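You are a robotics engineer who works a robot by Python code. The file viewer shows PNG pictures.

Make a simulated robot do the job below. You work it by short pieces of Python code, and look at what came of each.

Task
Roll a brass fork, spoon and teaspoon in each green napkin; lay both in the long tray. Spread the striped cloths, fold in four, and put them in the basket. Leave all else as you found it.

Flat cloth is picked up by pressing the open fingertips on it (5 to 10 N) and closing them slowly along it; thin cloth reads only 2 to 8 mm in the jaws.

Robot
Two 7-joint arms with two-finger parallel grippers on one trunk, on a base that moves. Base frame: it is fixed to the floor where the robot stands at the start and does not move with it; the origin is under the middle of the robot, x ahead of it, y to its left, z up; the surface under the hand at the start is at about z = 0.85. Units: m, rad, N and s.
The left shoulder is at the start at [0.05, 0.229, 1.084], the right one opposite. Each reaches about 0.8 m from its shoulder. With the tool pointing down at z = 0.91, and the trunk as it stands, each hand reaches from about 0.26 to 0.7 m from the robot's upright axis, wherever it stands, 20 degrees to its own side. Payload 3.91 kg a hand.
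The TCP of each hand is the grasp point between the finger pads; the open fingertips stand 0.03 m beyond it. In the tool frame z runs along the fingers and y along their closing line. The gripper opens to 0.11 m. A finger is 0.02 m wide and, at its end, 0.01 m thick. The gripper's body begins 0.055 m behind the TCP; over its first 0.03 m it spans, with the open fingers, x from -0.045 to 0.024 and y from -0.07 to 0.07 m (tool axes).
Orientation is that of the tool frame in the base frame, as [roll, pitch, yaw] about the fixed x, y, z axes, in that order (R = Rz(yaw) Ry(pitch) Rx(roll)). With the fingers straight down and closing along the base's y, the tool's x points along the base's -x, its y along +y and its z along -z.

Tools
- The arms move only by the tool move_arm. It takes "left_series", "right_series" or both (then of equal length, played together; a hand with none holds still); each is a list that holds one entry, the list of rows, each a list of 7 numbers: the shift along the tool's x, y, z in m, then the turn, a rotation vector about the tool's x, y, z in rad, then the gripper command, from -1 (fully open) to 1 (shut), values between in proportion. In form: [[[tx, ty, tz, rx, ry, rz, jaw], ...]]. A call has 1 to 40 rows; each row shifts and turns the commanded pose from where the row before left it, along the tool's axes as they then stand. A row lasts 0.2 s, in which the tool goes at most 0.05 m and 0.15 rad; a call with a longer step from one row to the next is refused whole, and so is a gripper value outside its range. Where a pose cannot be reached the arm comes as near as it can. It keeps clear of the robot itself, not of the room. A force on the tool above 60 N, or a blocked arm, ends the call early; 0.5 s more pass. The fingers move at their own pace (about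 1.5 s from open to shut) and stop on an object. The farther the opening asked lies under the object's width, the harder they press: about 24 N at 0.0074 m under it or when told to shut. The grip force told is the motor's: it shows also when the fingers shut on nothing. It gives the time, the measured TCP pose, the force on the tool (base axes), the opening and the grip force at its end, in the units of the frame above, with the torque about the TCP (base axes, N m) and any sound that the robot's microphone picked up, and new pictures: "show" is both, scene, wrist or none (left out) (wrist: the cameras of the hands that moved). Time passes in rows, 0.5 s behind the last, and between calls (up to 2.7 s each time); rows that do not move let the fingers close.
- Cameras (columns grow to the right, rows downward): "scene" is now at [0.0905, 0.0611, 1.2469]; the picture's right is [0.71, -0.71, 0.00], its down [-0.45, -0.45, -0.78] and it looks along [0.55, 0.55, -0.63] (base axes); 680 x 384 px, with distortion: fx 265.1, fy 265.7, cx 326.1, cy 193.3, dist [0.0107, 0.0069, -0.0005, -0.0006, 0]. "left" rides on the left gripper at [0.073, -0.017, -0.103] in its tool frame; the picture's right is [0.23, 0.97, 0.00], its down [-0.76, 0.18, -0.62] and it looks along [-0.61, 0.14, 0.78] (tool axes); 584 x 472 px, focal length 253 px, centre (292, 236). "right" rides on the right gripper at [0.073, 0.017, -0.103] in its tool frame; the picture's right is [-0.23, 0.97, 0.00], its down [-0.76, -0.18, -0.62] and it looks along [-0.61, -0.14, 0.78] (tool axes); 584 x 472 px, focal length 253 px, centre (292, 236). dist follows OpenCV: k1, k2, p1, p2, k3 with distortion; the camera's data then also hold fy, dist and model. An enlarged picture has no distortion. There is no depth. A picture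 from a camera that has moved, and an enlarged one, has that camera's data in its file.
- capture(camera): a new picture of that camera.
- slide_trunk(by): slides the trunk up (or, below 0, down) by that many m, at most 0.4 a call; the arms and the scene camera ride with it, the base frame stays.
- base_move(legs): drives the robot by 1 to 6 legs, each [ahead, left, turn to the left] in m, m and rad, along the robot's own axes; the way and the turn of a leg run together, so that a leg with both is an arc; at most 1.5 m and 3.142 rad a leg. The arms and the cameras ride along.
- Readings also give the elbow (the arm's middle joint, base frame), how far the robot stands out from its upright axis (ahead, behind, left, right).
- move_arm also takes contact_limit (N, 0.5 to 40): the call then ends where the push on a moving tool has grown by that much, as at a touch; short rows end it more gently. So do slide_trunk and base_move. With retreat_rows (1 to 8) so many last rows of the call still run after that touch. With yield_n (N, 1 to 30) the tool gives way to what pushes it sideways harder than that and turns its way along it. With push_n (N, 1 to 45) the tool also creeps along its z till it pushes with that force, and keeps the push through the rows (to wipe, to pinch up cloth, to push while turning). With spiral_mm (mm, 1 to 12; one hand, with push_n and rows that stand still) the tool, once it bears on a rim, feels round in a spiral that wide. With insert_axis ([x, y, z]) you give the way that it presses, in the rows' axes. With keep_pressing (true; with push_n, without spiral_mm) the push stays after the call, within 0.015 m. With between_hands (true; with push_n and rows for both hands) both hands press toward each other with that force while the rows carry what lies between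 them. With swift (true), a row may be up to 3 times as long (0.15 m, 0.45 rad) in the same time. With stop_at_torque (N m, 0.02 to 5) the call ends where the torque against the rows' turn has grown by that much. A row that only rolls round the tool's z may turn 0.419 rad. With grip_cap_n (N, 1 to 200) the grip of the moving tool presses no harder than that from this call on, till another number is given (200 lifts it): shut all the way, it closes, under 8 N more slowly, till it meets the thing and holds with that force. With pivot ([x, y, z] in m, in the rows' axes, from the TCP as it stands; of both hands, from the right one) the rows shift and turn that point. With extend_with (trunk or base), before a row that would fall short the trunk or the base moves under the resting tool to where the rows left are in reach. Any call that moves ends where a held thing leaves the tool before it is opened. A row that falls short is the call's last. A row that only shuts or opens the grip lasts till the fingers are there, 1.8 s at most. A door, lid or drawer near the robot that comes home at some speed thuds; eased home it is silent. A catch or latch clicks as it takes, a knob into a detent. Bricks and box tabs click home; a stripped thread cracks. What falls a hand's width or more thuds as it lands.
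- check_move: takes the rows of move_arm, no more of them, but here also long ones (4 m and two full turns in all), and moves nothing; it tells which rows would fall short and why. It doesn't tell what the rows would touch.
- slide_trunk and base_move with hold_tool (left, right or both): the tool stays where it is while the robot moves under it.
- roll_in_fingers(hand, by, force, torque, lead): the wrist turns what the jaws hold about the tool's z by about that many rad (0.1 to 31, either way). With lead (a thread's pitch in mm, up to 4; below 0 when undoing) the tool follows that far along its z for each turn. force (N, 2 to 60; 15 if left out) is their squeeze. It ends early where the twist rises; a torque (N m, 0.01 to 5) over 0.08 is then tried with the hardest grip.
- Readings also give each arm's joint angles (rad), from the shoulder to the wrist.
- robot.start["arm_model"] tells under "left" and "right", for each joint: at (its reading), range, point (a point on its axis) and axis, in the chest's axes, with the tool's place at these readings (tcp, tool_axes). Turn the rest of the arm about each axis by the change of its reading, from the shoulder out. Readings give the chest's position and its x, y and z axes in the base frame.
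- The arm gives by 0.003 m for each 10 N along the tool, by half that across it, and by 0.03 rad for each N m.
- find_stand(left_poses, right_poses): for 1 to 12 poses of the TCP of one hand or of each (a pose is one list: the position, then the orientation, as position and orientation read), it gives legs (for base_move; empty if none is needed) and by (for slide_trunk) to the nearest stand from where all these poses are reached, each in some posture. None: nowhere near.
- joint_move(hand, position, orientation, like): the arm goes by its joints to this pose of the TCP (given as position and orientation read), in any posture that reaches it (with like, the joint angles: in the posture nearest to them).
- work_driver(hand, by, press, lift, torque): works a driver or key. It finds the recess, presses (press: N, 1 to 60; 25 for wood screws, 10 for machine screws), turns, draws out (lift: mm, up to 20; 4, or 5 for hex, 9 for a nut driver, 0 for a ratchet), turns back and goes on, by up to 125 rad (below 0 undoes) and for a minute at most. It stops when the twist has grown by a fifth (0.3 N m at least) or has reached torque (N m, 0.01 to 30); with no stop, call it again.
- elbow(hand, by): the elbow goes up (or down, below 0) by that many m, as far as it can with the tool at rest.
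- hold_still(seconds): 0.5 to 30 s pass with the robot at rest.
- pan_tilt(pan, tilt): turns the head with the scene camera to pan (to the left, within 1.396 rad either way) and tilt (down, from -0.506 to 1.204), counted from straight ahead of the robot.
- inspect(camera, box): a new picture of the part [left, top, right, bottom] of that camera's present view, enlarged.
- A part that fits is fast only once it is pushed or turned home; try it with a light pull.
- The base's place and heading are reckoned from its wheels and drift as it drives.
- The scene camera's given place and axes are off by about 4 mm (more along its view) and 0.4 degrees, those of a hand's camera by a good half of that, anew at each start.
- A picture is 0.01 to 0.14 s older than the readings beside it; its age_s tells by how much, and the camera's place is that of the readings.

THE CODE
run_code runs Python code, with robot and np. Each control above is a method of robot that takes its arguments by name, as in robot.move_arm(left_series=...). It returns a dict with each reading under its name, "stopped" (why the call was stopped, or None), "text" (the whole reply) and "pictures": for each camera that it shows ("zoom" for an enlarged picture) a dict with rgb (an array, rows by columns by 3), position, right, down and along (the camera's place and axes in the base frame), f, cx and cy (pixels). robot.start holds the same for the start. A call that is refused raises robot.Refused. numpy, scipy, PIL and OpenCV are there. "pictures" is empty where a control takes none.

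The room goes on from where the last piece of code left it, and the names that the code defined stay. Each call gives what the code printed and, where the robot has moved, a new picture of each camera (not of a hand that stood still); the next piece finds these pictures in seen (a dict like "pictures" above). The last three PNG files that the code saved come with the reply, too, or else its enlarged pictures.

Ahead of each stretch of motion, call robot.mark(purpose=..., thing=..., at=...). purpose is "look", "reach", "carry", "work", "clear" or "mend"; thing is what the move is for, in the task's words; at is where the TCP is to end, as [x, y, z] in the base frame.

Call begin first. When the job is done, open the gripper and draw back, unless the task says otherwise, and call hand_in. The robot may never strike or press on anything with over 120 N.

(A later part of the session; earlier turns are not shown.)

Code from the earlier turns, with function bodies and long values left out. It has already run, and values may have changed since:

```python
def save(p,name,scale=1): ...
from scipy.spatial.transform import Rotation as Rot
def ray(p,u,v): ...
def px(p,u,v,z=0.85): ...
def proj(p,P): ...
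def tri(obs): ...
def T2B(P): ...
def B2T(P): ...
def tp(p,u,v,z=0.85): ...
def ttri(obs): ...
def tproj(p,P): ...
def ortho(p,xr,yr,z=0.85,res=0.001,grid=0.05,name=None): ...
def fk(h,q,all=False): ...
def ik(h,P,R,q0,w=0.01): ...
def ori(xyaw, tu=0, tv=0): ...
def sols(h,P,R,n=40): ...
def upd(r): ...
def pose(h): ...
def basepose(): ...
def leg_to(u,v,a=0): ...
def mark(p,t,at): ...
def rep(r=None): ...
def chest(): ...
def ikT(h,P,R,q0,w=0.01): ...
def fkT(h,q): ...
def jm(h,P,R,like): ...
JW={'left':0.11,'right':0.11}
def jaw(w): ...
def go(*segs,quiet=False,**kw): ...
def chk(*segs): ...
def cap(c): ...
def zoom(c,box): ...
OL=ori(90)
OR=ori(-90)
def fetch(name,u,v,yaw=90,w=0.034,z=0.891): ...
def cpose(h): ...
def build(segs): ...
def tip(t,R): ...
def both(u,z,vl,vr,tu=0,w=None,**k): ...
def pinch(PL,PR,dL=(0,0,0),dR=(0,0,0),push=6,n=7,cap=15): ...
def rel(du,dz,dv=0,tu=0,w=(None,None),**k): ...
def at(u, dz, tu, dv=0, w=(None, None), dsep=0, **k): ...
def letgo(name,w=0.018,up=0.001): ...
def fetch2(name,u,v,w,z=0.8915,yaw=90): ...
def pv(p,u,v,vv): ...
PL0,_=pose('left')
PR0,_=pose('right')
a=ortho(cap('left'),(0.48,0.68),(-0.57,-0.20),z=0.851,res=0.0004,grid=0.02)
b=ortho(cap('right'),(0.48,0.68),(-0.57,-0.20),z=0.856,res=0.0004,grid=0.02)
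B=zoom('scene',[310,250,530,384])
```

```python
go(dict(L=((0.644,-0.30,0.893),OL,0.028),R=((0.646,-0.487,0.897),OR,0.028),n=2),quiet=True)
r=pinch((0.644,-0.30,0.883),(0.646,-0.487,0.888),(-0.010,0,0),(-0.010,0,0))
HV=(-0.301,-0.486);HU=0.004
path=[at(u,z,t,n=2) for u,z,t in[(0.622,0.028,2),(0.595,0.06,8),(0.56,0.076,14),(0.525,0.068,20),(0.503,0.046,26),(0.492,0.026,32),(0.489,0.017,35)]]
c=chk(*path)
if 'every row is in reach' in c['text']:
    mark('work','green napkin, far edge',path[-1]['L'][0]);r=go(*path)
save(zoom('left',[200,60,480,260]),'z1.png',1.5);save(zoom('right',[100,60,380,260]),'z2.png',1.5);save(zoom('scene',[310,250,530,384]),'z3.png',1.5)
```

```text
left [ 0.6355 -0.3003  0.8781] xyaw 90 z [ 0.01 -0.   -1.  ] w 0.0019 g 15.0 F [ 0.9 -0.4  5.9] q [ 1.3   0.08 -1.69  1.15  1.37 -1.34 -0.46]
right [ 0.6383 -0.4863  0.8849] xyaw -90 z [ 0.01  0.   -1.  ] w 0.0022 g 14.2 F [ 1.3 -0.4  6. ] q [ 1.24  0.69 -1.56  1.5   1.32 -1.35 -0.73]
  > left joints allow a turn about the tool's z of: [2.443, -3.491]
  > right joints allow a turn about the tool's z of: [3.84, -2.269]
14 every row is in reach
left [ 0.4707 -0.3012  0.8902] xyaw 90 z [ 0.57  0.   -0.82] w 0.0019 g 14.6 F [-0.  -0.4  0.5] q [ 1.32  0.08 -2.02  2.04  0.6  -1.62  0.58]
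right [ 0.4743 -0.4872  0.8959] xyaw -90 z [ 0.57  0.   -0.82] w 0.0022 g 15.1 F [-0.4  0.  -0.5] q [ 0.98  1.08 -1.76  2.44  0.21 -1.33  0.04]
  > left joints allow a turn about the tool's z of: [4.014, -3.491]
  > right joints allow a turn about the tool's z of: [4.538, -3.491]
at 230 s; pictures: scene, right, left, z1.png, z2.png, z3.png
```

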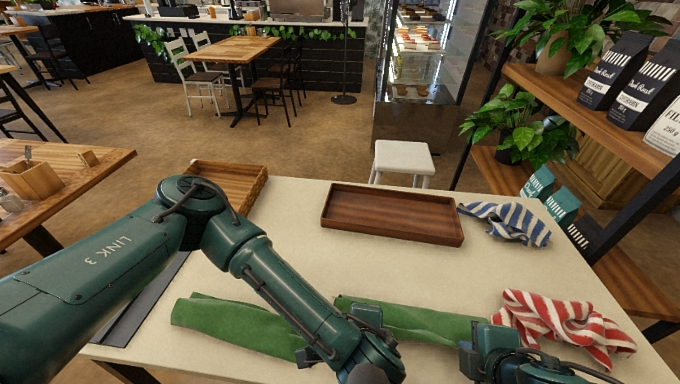

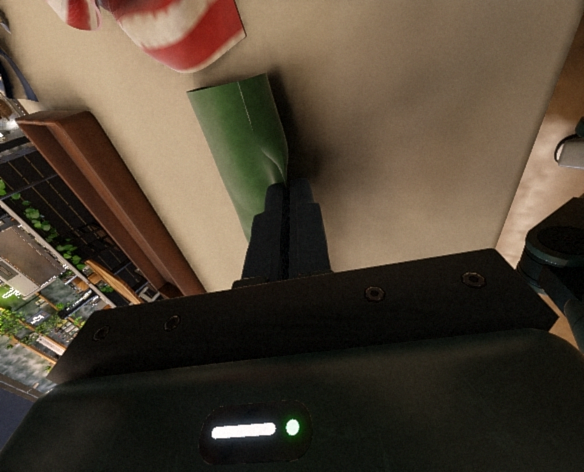

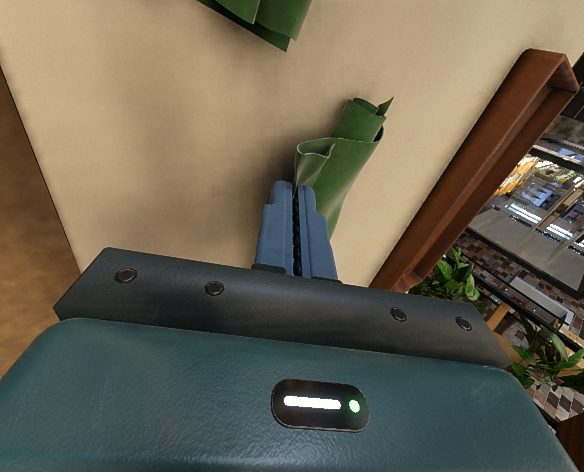

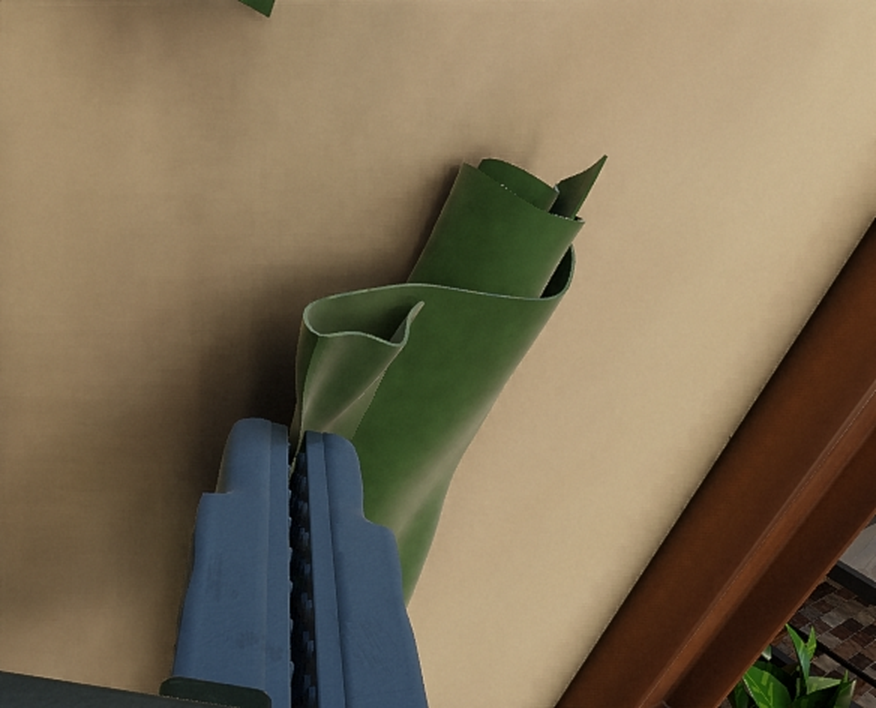

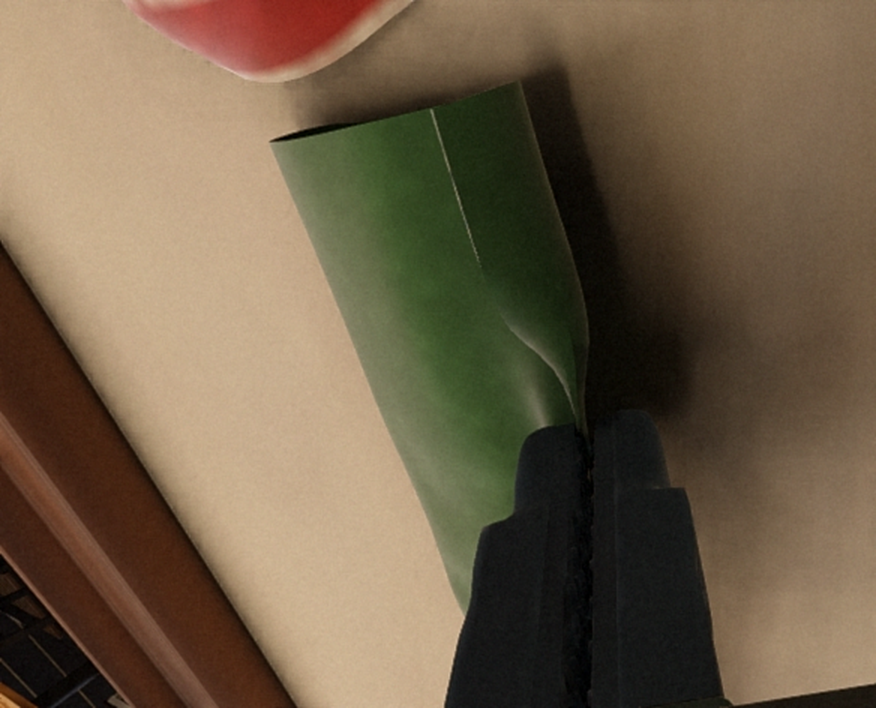

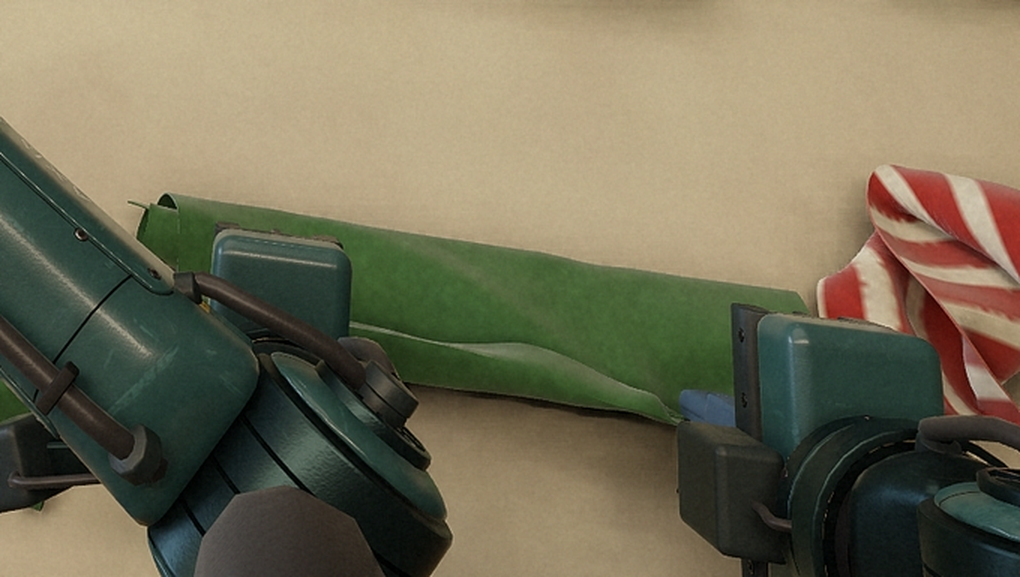

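```python
mark('clear','green napkin, far edge',[0.495,-0.30,0.92])
r=go(at(0.484,0.019,30,w=(0.026,0.026),n=4),at(0.484,0.035,15,n=3),at(0.492,0.042,0,w=(0.05,0.05),n=3))
save(zoom('left',[200,40,440,270]),'z1.png',1.5);save(zoom('right',[140,40,380,270]),'z2.png',1.5);save(zoom('scene',[310,250,530,384]),'z3.png',1.5)
```

```text
left [ 0.493  -0.3011  0.9213] xyaw 90 z [-0. -0. -1.] w 0.05 g 0.0 F [-0.3 -0.4  0.1] q [ 1.36  0.22 -1.71  1.81  1.33 -1.44  0.05]
right [ 0.4965 -0.4859  0.9265] xyaw -90 z [-0. -0. -1.] w 0.0503 g 0.0 F [-0.7 -0.1 -0.6] q [ 1.24  0.97 -1.57  2.14  1.26 -1.45 -0.38]
  > left joints allow a turn about the tool's z of: [2.967, -3.142]
  > right joints allow a turn about the tool's z of: [3.491, -2.618]
at 232 s; pictures: scene, right, left, z1.png, z2.png, z3.png
```

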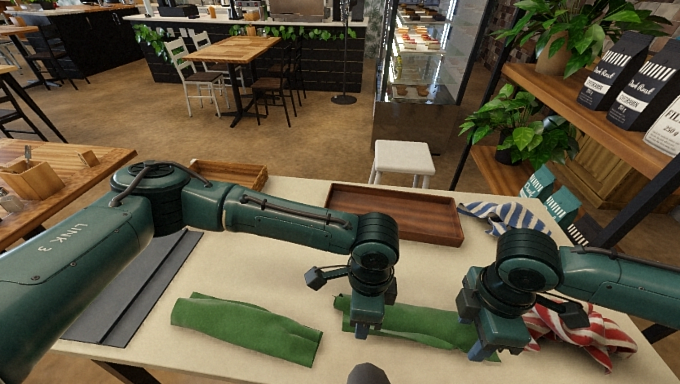

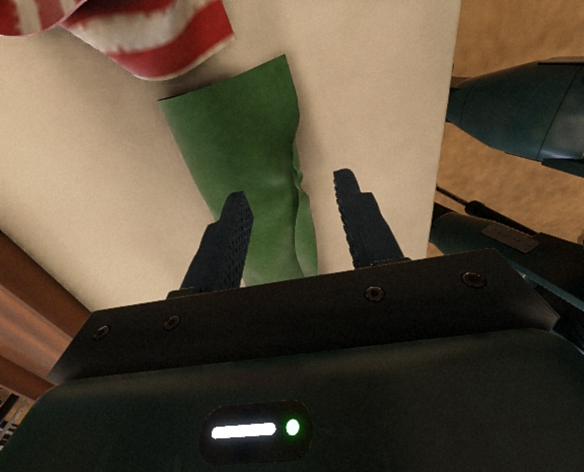

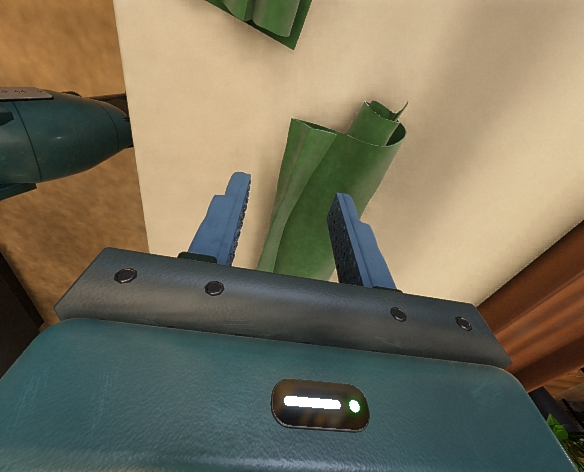

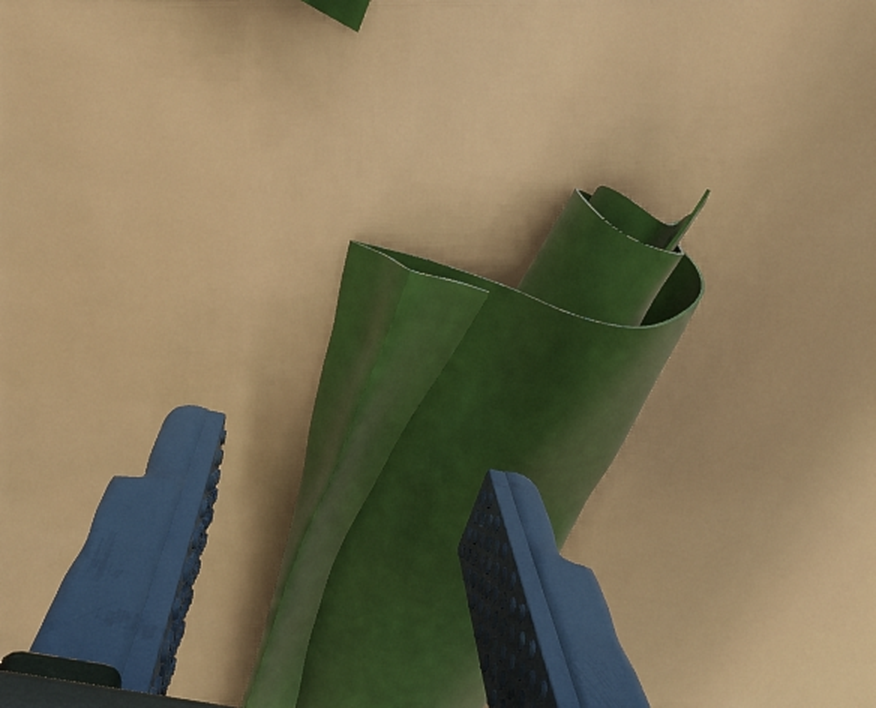

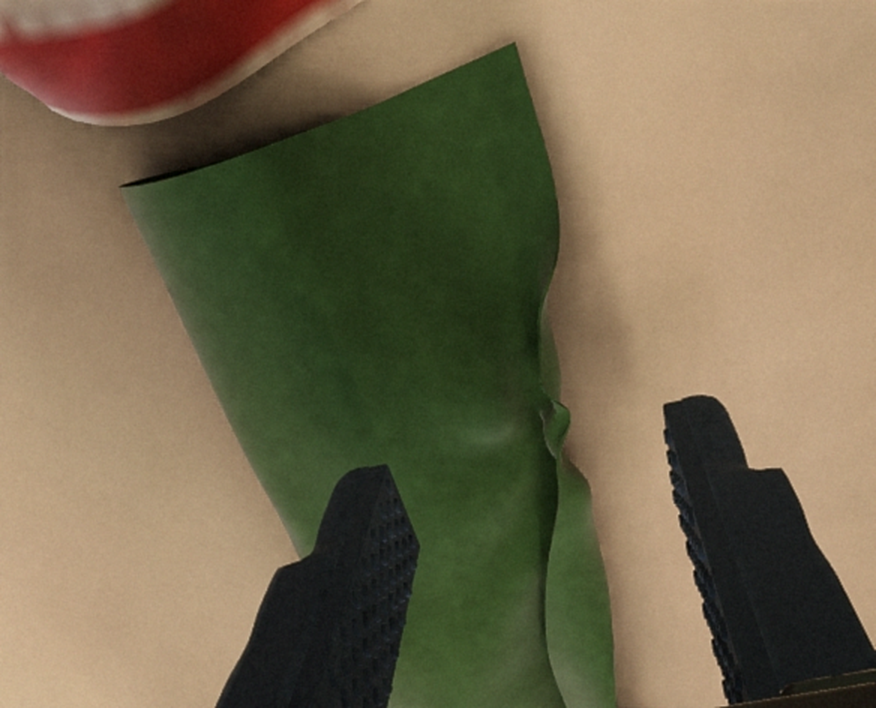

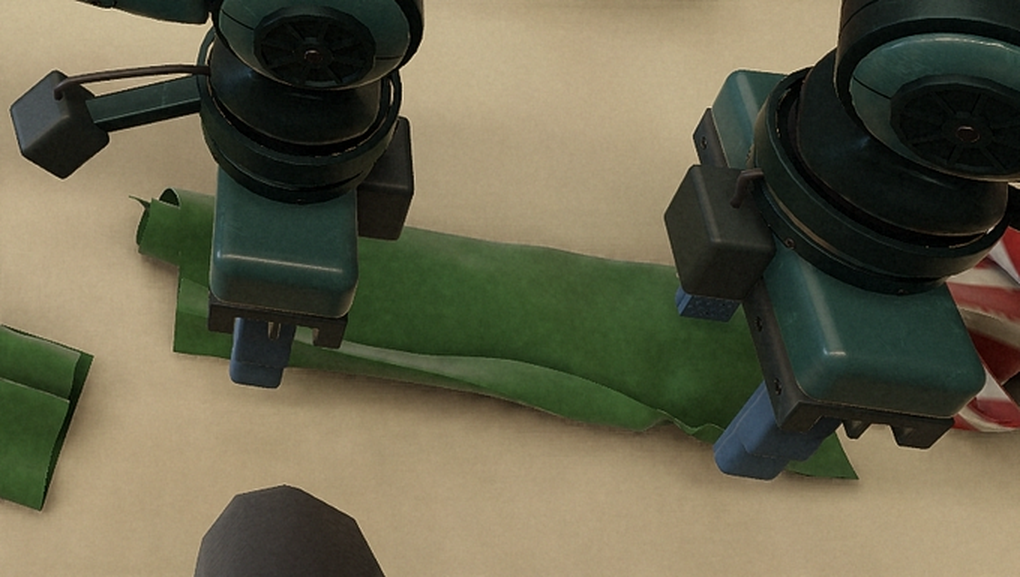

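```python
mark('mend','first rolled napkin',[0.53,0.0,0.883])
r=go(dict(L=((0.50,-0.27,0.945),OL,0.0),R=((0.503,-0.45,0.95),OR,0.0),n=2),dict(L=((0.535,-0.01,0.935),ori(84)),R=((0.523,-0.16,0.94),ori(-96)),v=0.04),dict(L=((0.535,0.0,0.912),),R=((0.523,-0.14,0.917),),n=2))
a=ortho(cap('left'),(0.39,0.57),(-0.25,0.12),z=0.851,res=0.0004,grid=0.02);b=ortho(cap('right'),(0.39,0.57),(-0.25,0.12),z=0.856,res=0.0004,grid=0.02)
save(np.vstack([a,b]),'z1.png')
B=zoom('scene',[320,270,530,384]);save(B,'z2.png',1.5)
```

```text
left [ 0.5339 -0.0001  0.9119] xyaw 84 z [ 0. -0. -1.] w 0.0 g 18.8 F [-0.2 -0.2  0.1] q [ 1.37  1.1  -1.74  1.98  1.34 -1.29 -0.76]
right [ 0.5223 -0.1405  0.9173] xyaw -96 z [ 0.  0. -1.] w 0.0 g 0.1 F [-0.2 -0.2 -0.4] q [ 1.25 -0.17 -1.59  1.3   1.25 -1.52  0.01]
  > left joints allow a turn about the tool's z of: [2.269, -3.665]
  > right joints allow a turn about the tool's z of: [3.316, -2.967]
at 235 s; pictures: scene, right, left, z1.png, z2.png
```

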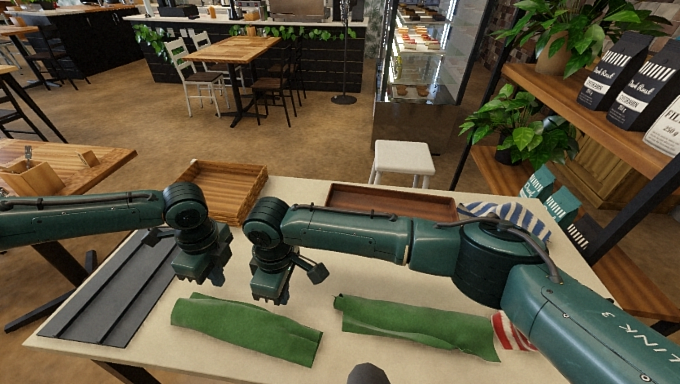

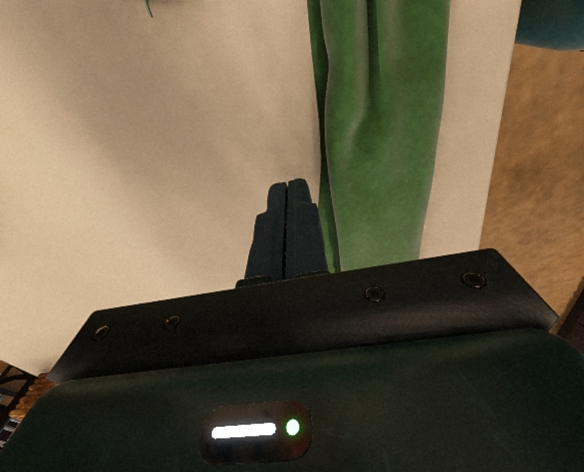

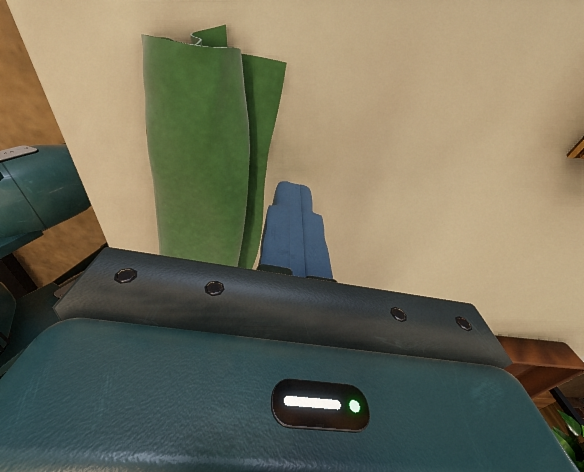

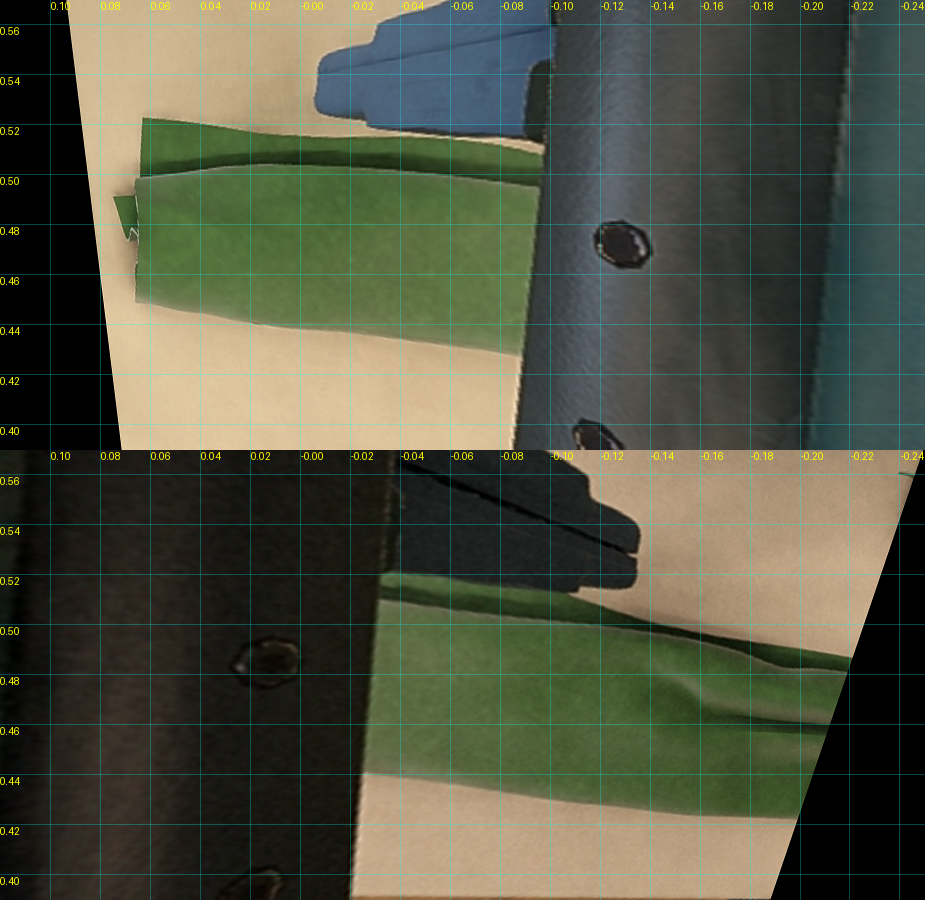

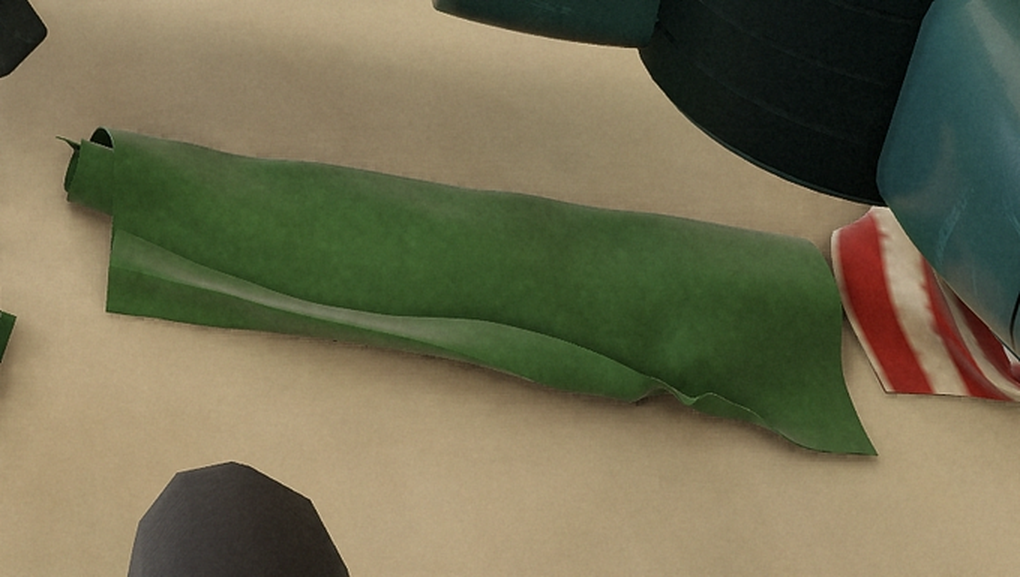

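```python
YA=-6.0
def oriA(h,tu): 
    return Rot.from_euler('z',YA,degrees=True).as_matrix()@ori(90 if h=='left' else -90,tu)
EU=np.array([np.cos(np.radians(YA)),np.sin(np.radians(YA)),0])
A0={'left':np.array([0.500,0.012,0.849]),'right':np.array([0.493,-0.125,0.8545])}
def stepA(du,h,tu,w=None,**k):
    return dict(**{hh[0].upper():(tip(A0[hh]+EU*du+[0,0,h],oriA(hh,tu)),oriA(hh,tu),w) for hh in A0},**k)
mark('mend','first rolled napkin',A0['left']+[0,0,0.03])
r=go(stepA(0.017,0.016,-8,0.002,n=2),stepA(0.015,0.0055,-8,n=2),stepA(0.0,0.005,-8,n=3))
save(zoom('left',[140,10,380,270]),'z1.png',1.5);save(zoom('right',[220,10,460,270]),'z2.png',1.5);save(zoom('scene',[150,270,340,384]),'z3.png',1.5)
```

```text
left [0.5051 0.0123 0.8838] xyaw 84 z [-0.14  0.01 -0.99] w 0.0 g 18.6 F [-0.3 -0.1 -0.2] q [ 1.35  1.1  -1.81  1.94  1.42 -1.31 -0.81]
right [ 0.4971 -0.126   0.8889] xyaw -96 z [-0.14  0.02 -0.99] w 0.0 g 0.1 F [-0.2  0.1 -0.5] q [ 1.17 -0.22 -1.58  1.19  1.31 -1.51 -0.04]
  > left joints allow a turn about the tool's z of: [2.094, -3.84]
  > right joints allow a turn about the tool's z of: [3.142, -2.967]
at 237 s; pictures: scene, right, left, z1.png, z2.png, z3.png
```

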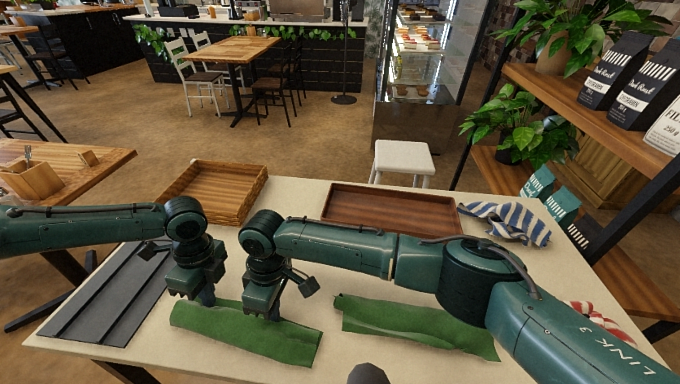

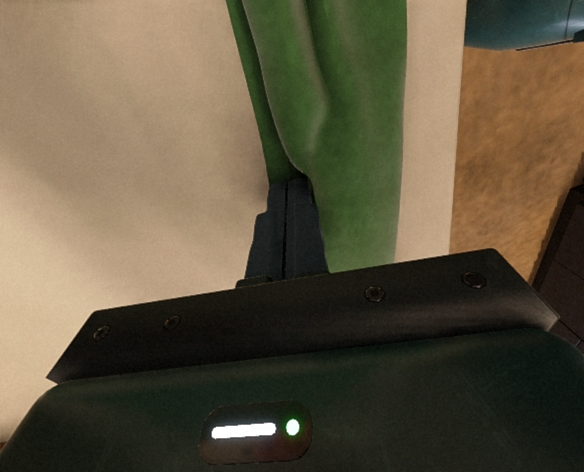

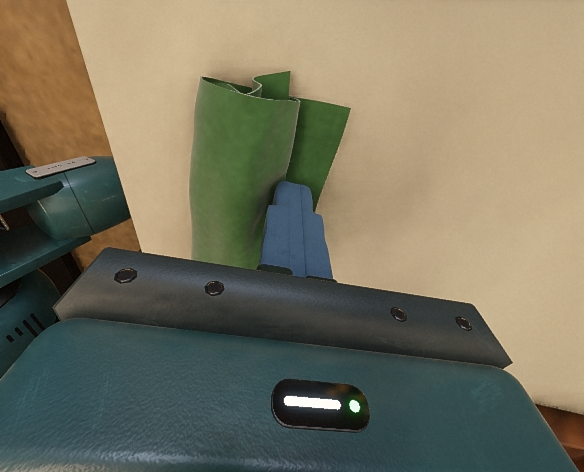

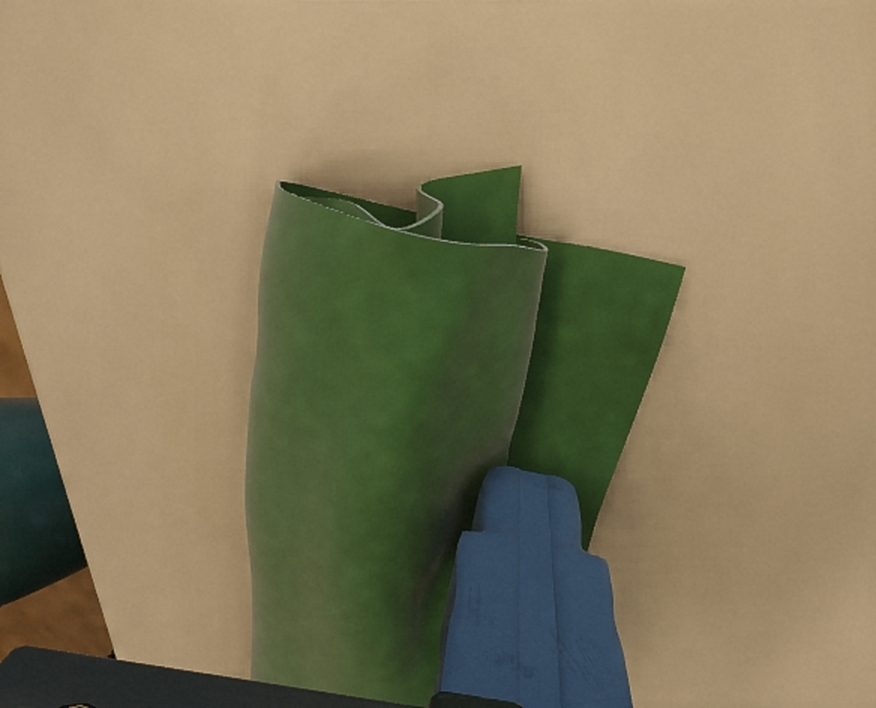

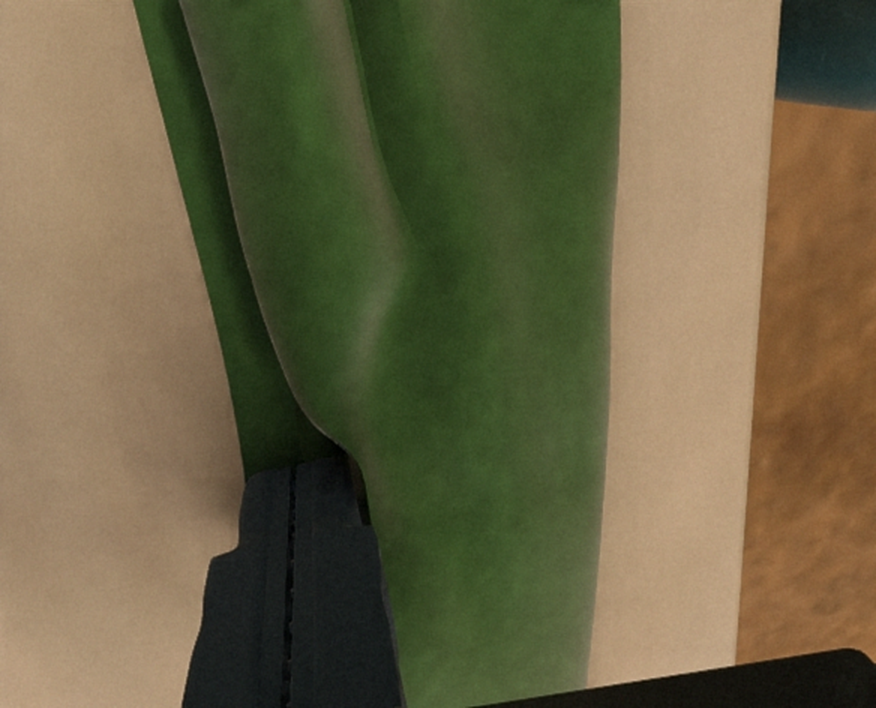

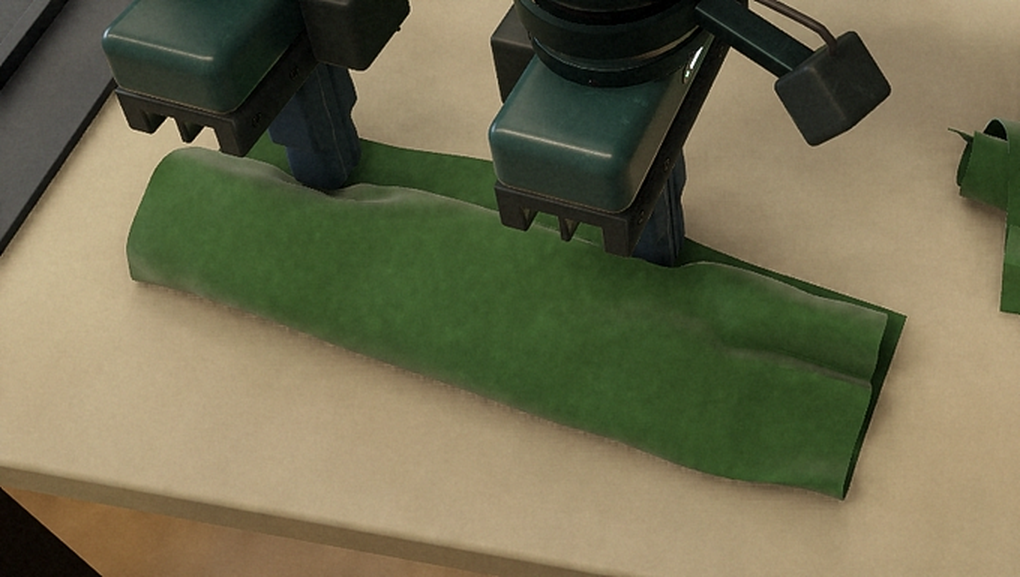

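```python
A0['right']=A0['right']-0.005*EU;A0['left']=A0['left']-0.002*EU
go(stepA(0.0,0.005,-8,0.0,n=2),stepA(0.0,0.003,-8,n=1),quiet=True)
r=go(dict(L=(None,),R=(None,),n=4),push_n=4)
def drawout(ws):
    base={}
    for h in A0:
        P,R=cpose(h);w=JW[h];s=1 if h=='left' else -1
        base[h]=(P+R@[0,s*(w/2+0.007),0.03],w)
    segs=[]
    for w in ws:
        th=min(8,np.degrees(np.arcsin(0.003/(w+0.007))));d={}
        for h in A0:
            R=oriA(h,-th);s=1 if h=='left' else -1;F,w0=base[h]
            d[h[0].upper()]=(F+EU*(w-w0)-R@[0,s*(w/2+0.007),0.03],R,w)
        segs.append(dict(**d,n=1))
    return go(*segs,push_n=4)
r=drawout(np.arange(0.004,0.0361,0.004))
save(zoom('left',[120,10,400,270]),'z1.png',1.5);save(zoom('right',[200,10,480,270]),'z2.png',1.5);save(zoom('scene',[150,270,340,384]),'z3.png',1.5)
```

```text
left [0.5018 0.0111 0.8795] xyaw 84 z [-0.13  0.02 -0.99] w 0.0 g 18.9 F [0.6 0.3 4.3] q [ 1.34  1.1  -1.81  1.95  1.39 -1.3  -0.79]
right [ 0.4917 -0.1239  0.885 ] xyaw -96 z [-0.13  0.02 -0.99] w 0.0 g 0.1 F [-0.1 -0.9  4.4] q [ 1.15 -0.23 -1.58  1.2   1.3  -1.5  -0.03]
  > left joints allow a turn about the tool's z of: [2.094, -3.84]
  > right joints allow a turn about the tool's z of: [3.142, -2.967]
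left [0.5168 0.0099 0.8805] xyaw 84 z [-0.07  0.01 -1.  ] w 0.0355 g 0.0 F [-1.3 -0.   3.9] q [ 1.34  1.1  -1.8   1.94  1.36 -1.26 -0.78]
right [ 0.5063 -0.1246  0.8863] xyaw -96 z [-0.08  0.01 -1.  ] w 0.0359 g 0.0 F [-1.8  0.5  4.9] q [ 1.17 -0.23 -1.6   1.18  1.27 -1.49 -0.05]
  > left joints allow a turn about the tool's z of: [2.094, -3.84]
  > right joints allow a turn about the tool's z of: [3.316, -2.967]
at 241 s; pictures: scene, right, left, z1.png, z2.png, z3.png
```

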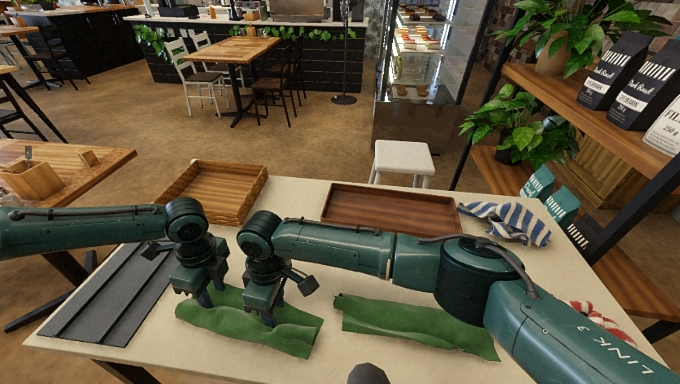

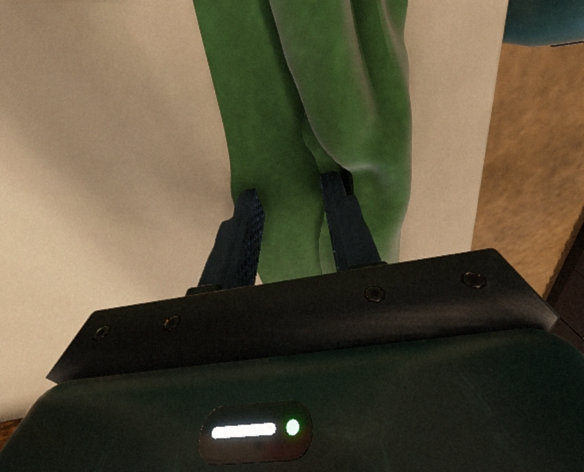

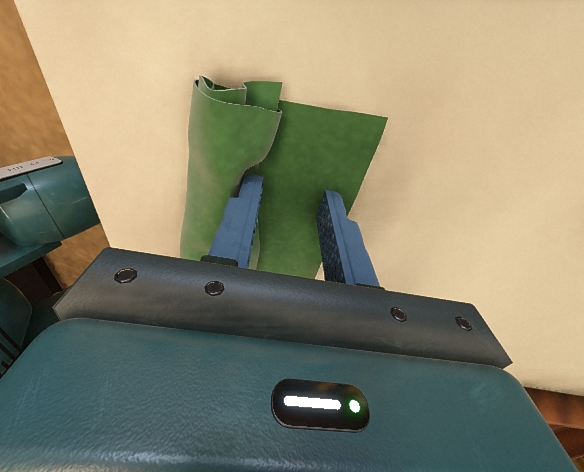

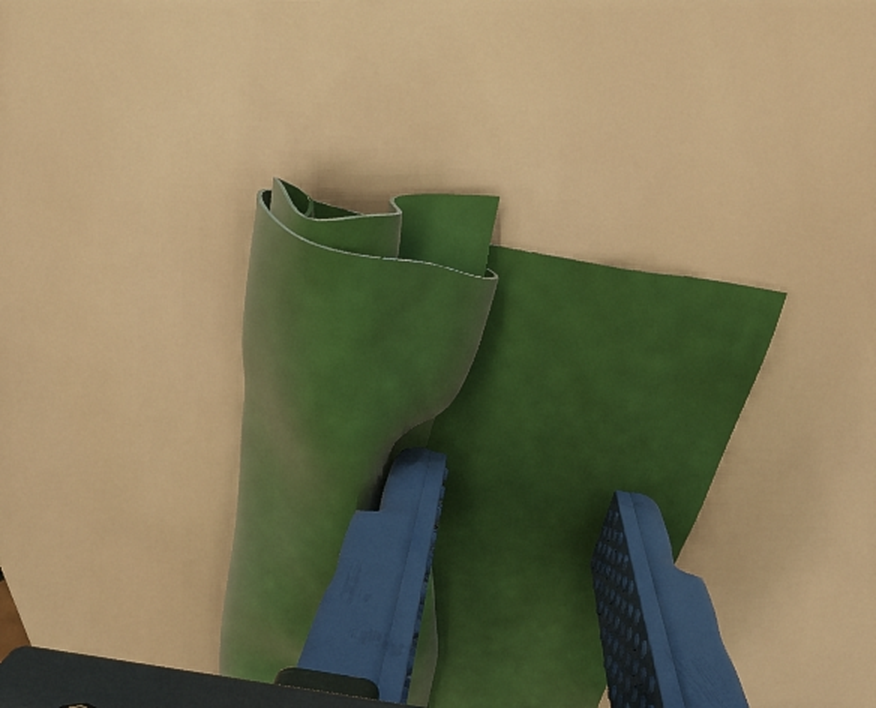

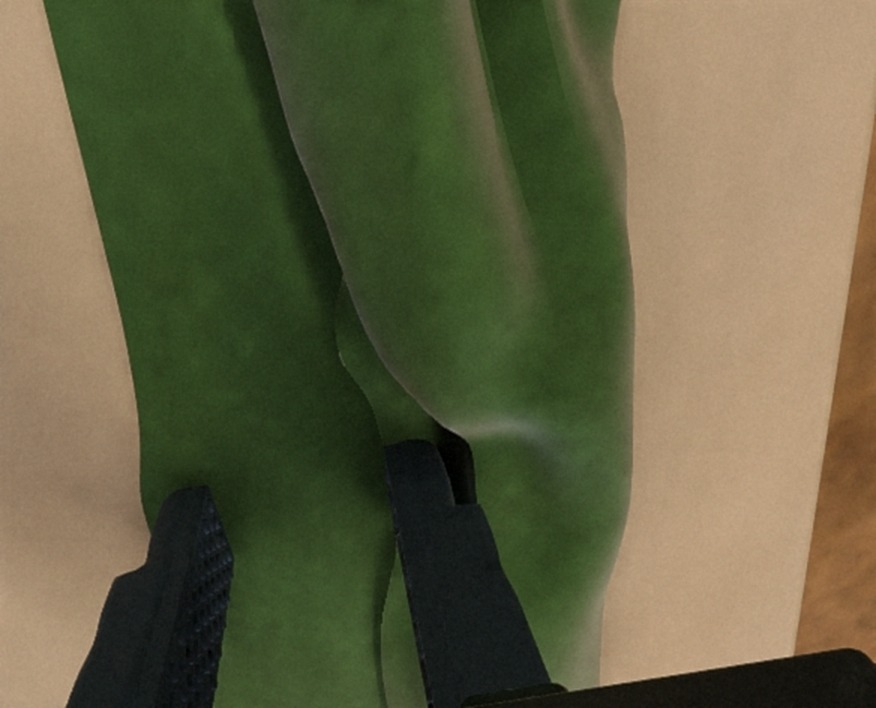

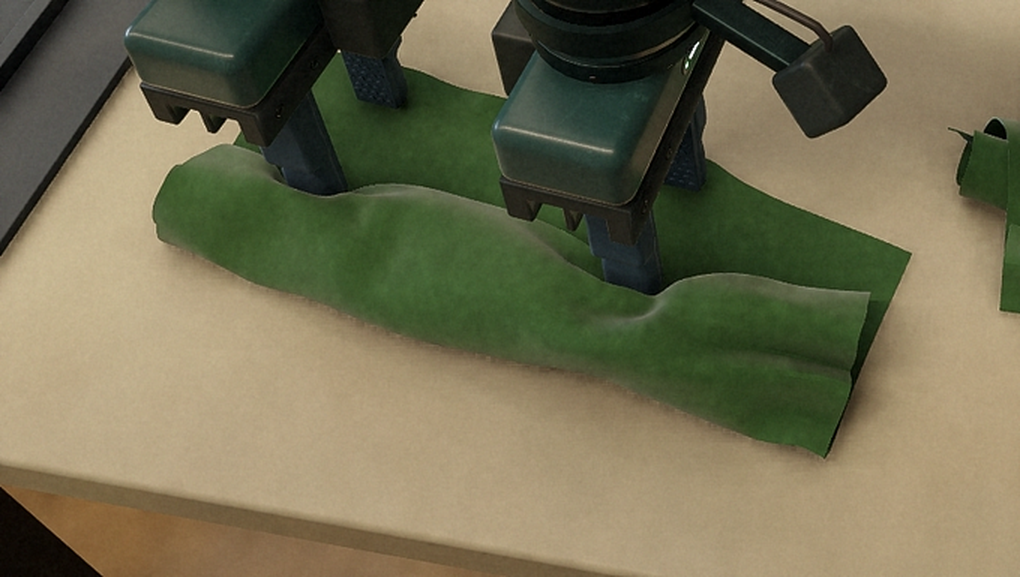

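```python
r=drawout(np.arange(0.040,0.0601,0.004))
save(zoom('left',[120,10,400,270]),'z1.png',1.5);save(zoom('right',[200,10,480,270]),'z2.png',1.5);save(zoom('scene',[150,270,340,384]),'z3.png',1.5)
```

```text
left [0.528  0.0085 0.8797] xyaw 84 z [-0.04  0.   -1.  ] w 0.0599 g 0.0 F [-0.3 -0.4  2.2] q [ 1.33  1.08 -1.79  1.92  1.34 -1.24 -0.79]
right [ 0.5175 -0.1259  0.8859] xyaw -96 z [-0.04  0.   -1.  ] w 0.0592 g 0.1 F [-1.1 -0.   3. ] q [ 1.18 -0.23 -1.6   1.17  1.24 -1.48 -0.04]
  > left joints allow a turn about the tool's z of: [2.094, -3.84]
  > right joints allow a turn about the tool's z of: [3.316, -2.967]
at 244 s; pictures: scene, right, left, z1.png, z2.png, z3.png
```

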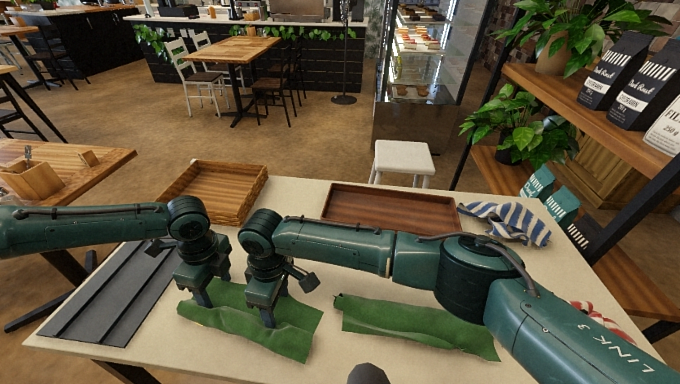

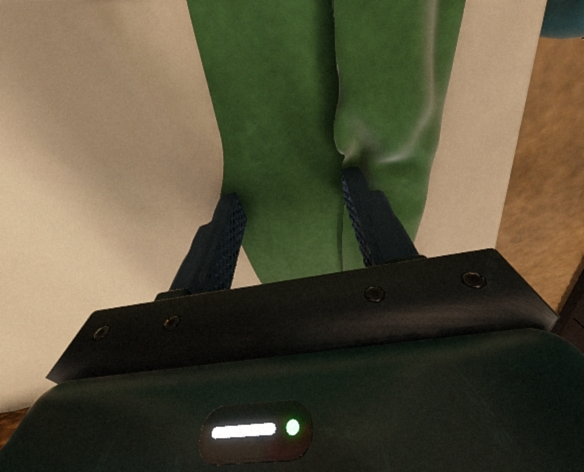

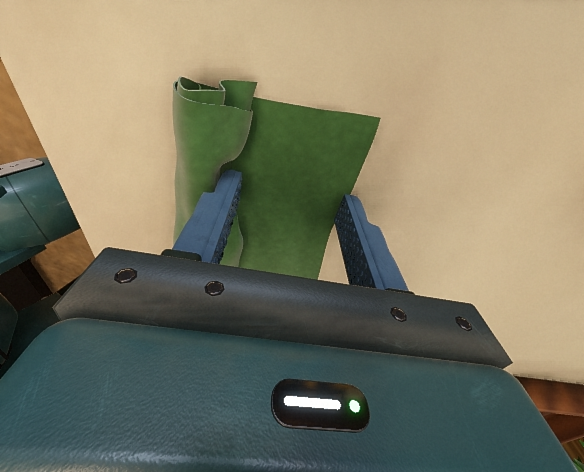

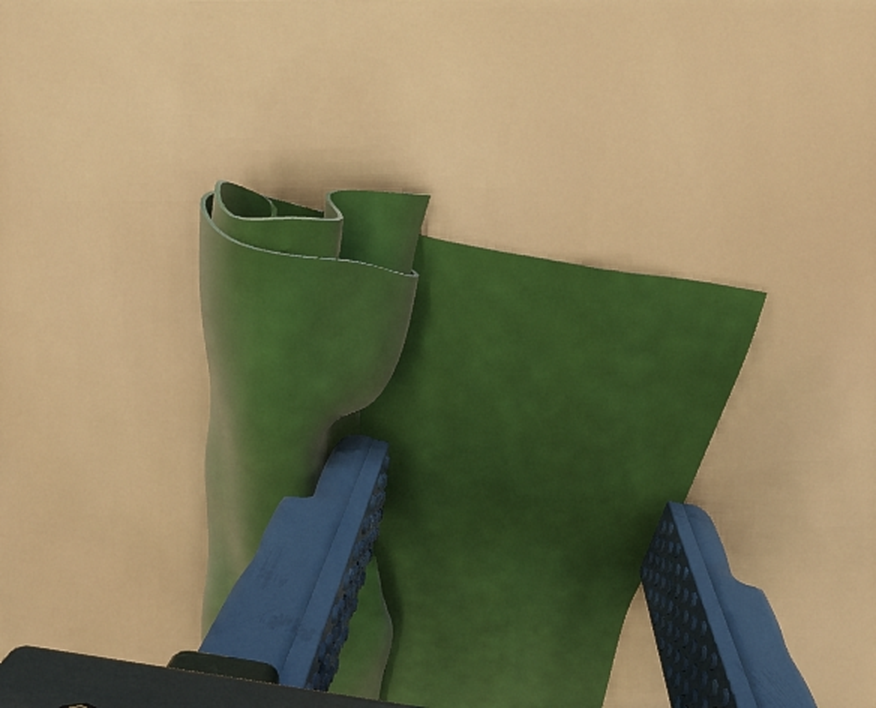

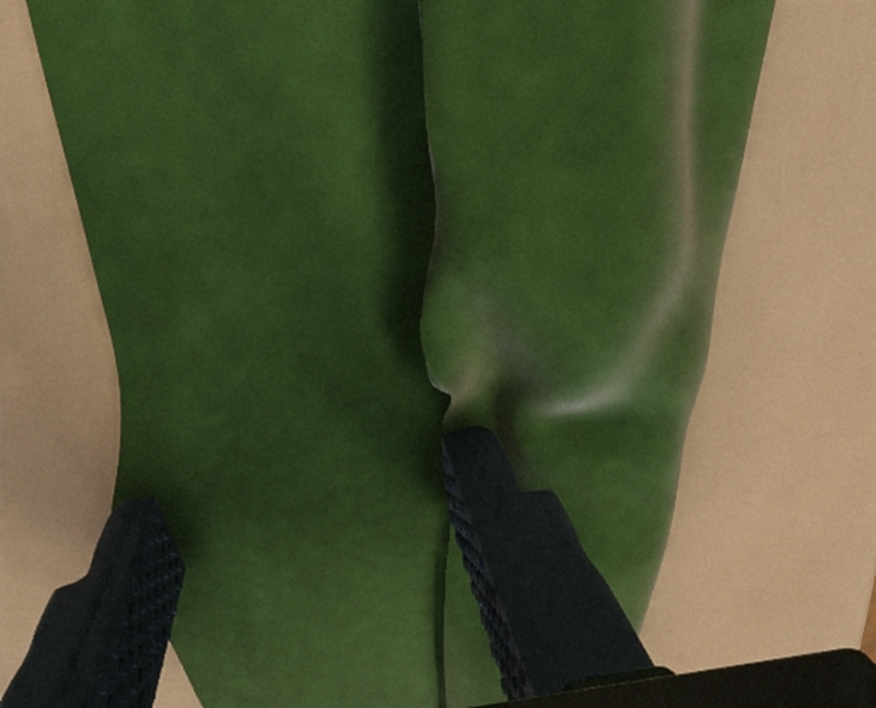

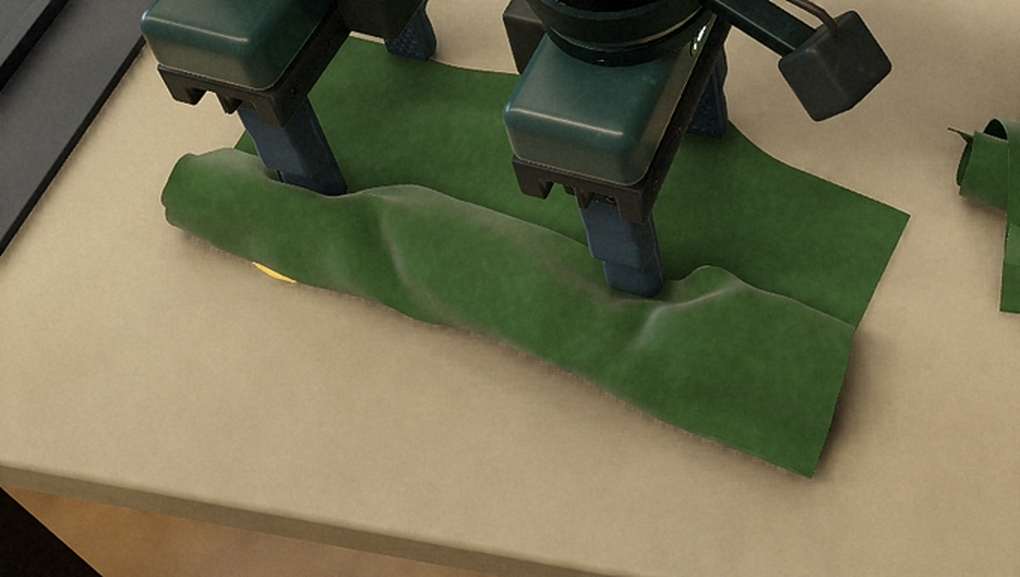

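```python
PL0,_=pose('left');PR0,_=pose('right')
r=go(dict(L=(PL0+[0.002,0,0.008],),R=(PR0+[0.002,0,0.008],),n=2),dict(L=((0.535,0.012,0.915),oriA('left',0),0.028),R=((0.535,-0.135,0.92),oriA('right',0),0.028),n=4))
a=ortho(cap('left'),(0.39,0.59),(-0.25,0.12),z=0.851,res=0.0004,grid=0.02);b=ortho(cap('right'),(0.39,0.59),(-0.25,0.12),z=0.856,res=0.0004,grid=0.02)
save(np.vstack([a,b]),'z1.png')
B=zoom('scene',[150,270,340,384]);save(B,'z2.png',1.5);ortho(B,(0.39,0.59),(-0.25,0.12),z=0.856,res=0.0004,grid=0.02,name='z3.png');
```

```text
left [0.5353 0.0126 0.9146] xyaw 84 z [-0.  0. -1.] w 0.0281 g 0.0 F [-0.1  0.1  0.3] q [ 1.39  1.13 -1.74  1.97  1.36 -1.29 -0.8 ]
right [ 0.5362 -0.1364  0.919 ] xyaw -96 z [-0.  0. -1.] w 0.0281 g 0.0 F [-0.3 -0.3 -0.4] q [ 1.25 -0.2  -1.56  1.23  1.25 -1.53 -0.04]
  > left joints allow a turn about the tool's z of: [2.094, -3.84]
  > right joints allow a turn about the tool's z of: [3.316, -2.967]
at 246 s; pictures: scene, right, left, z1.png, z2.png, z3.png
```

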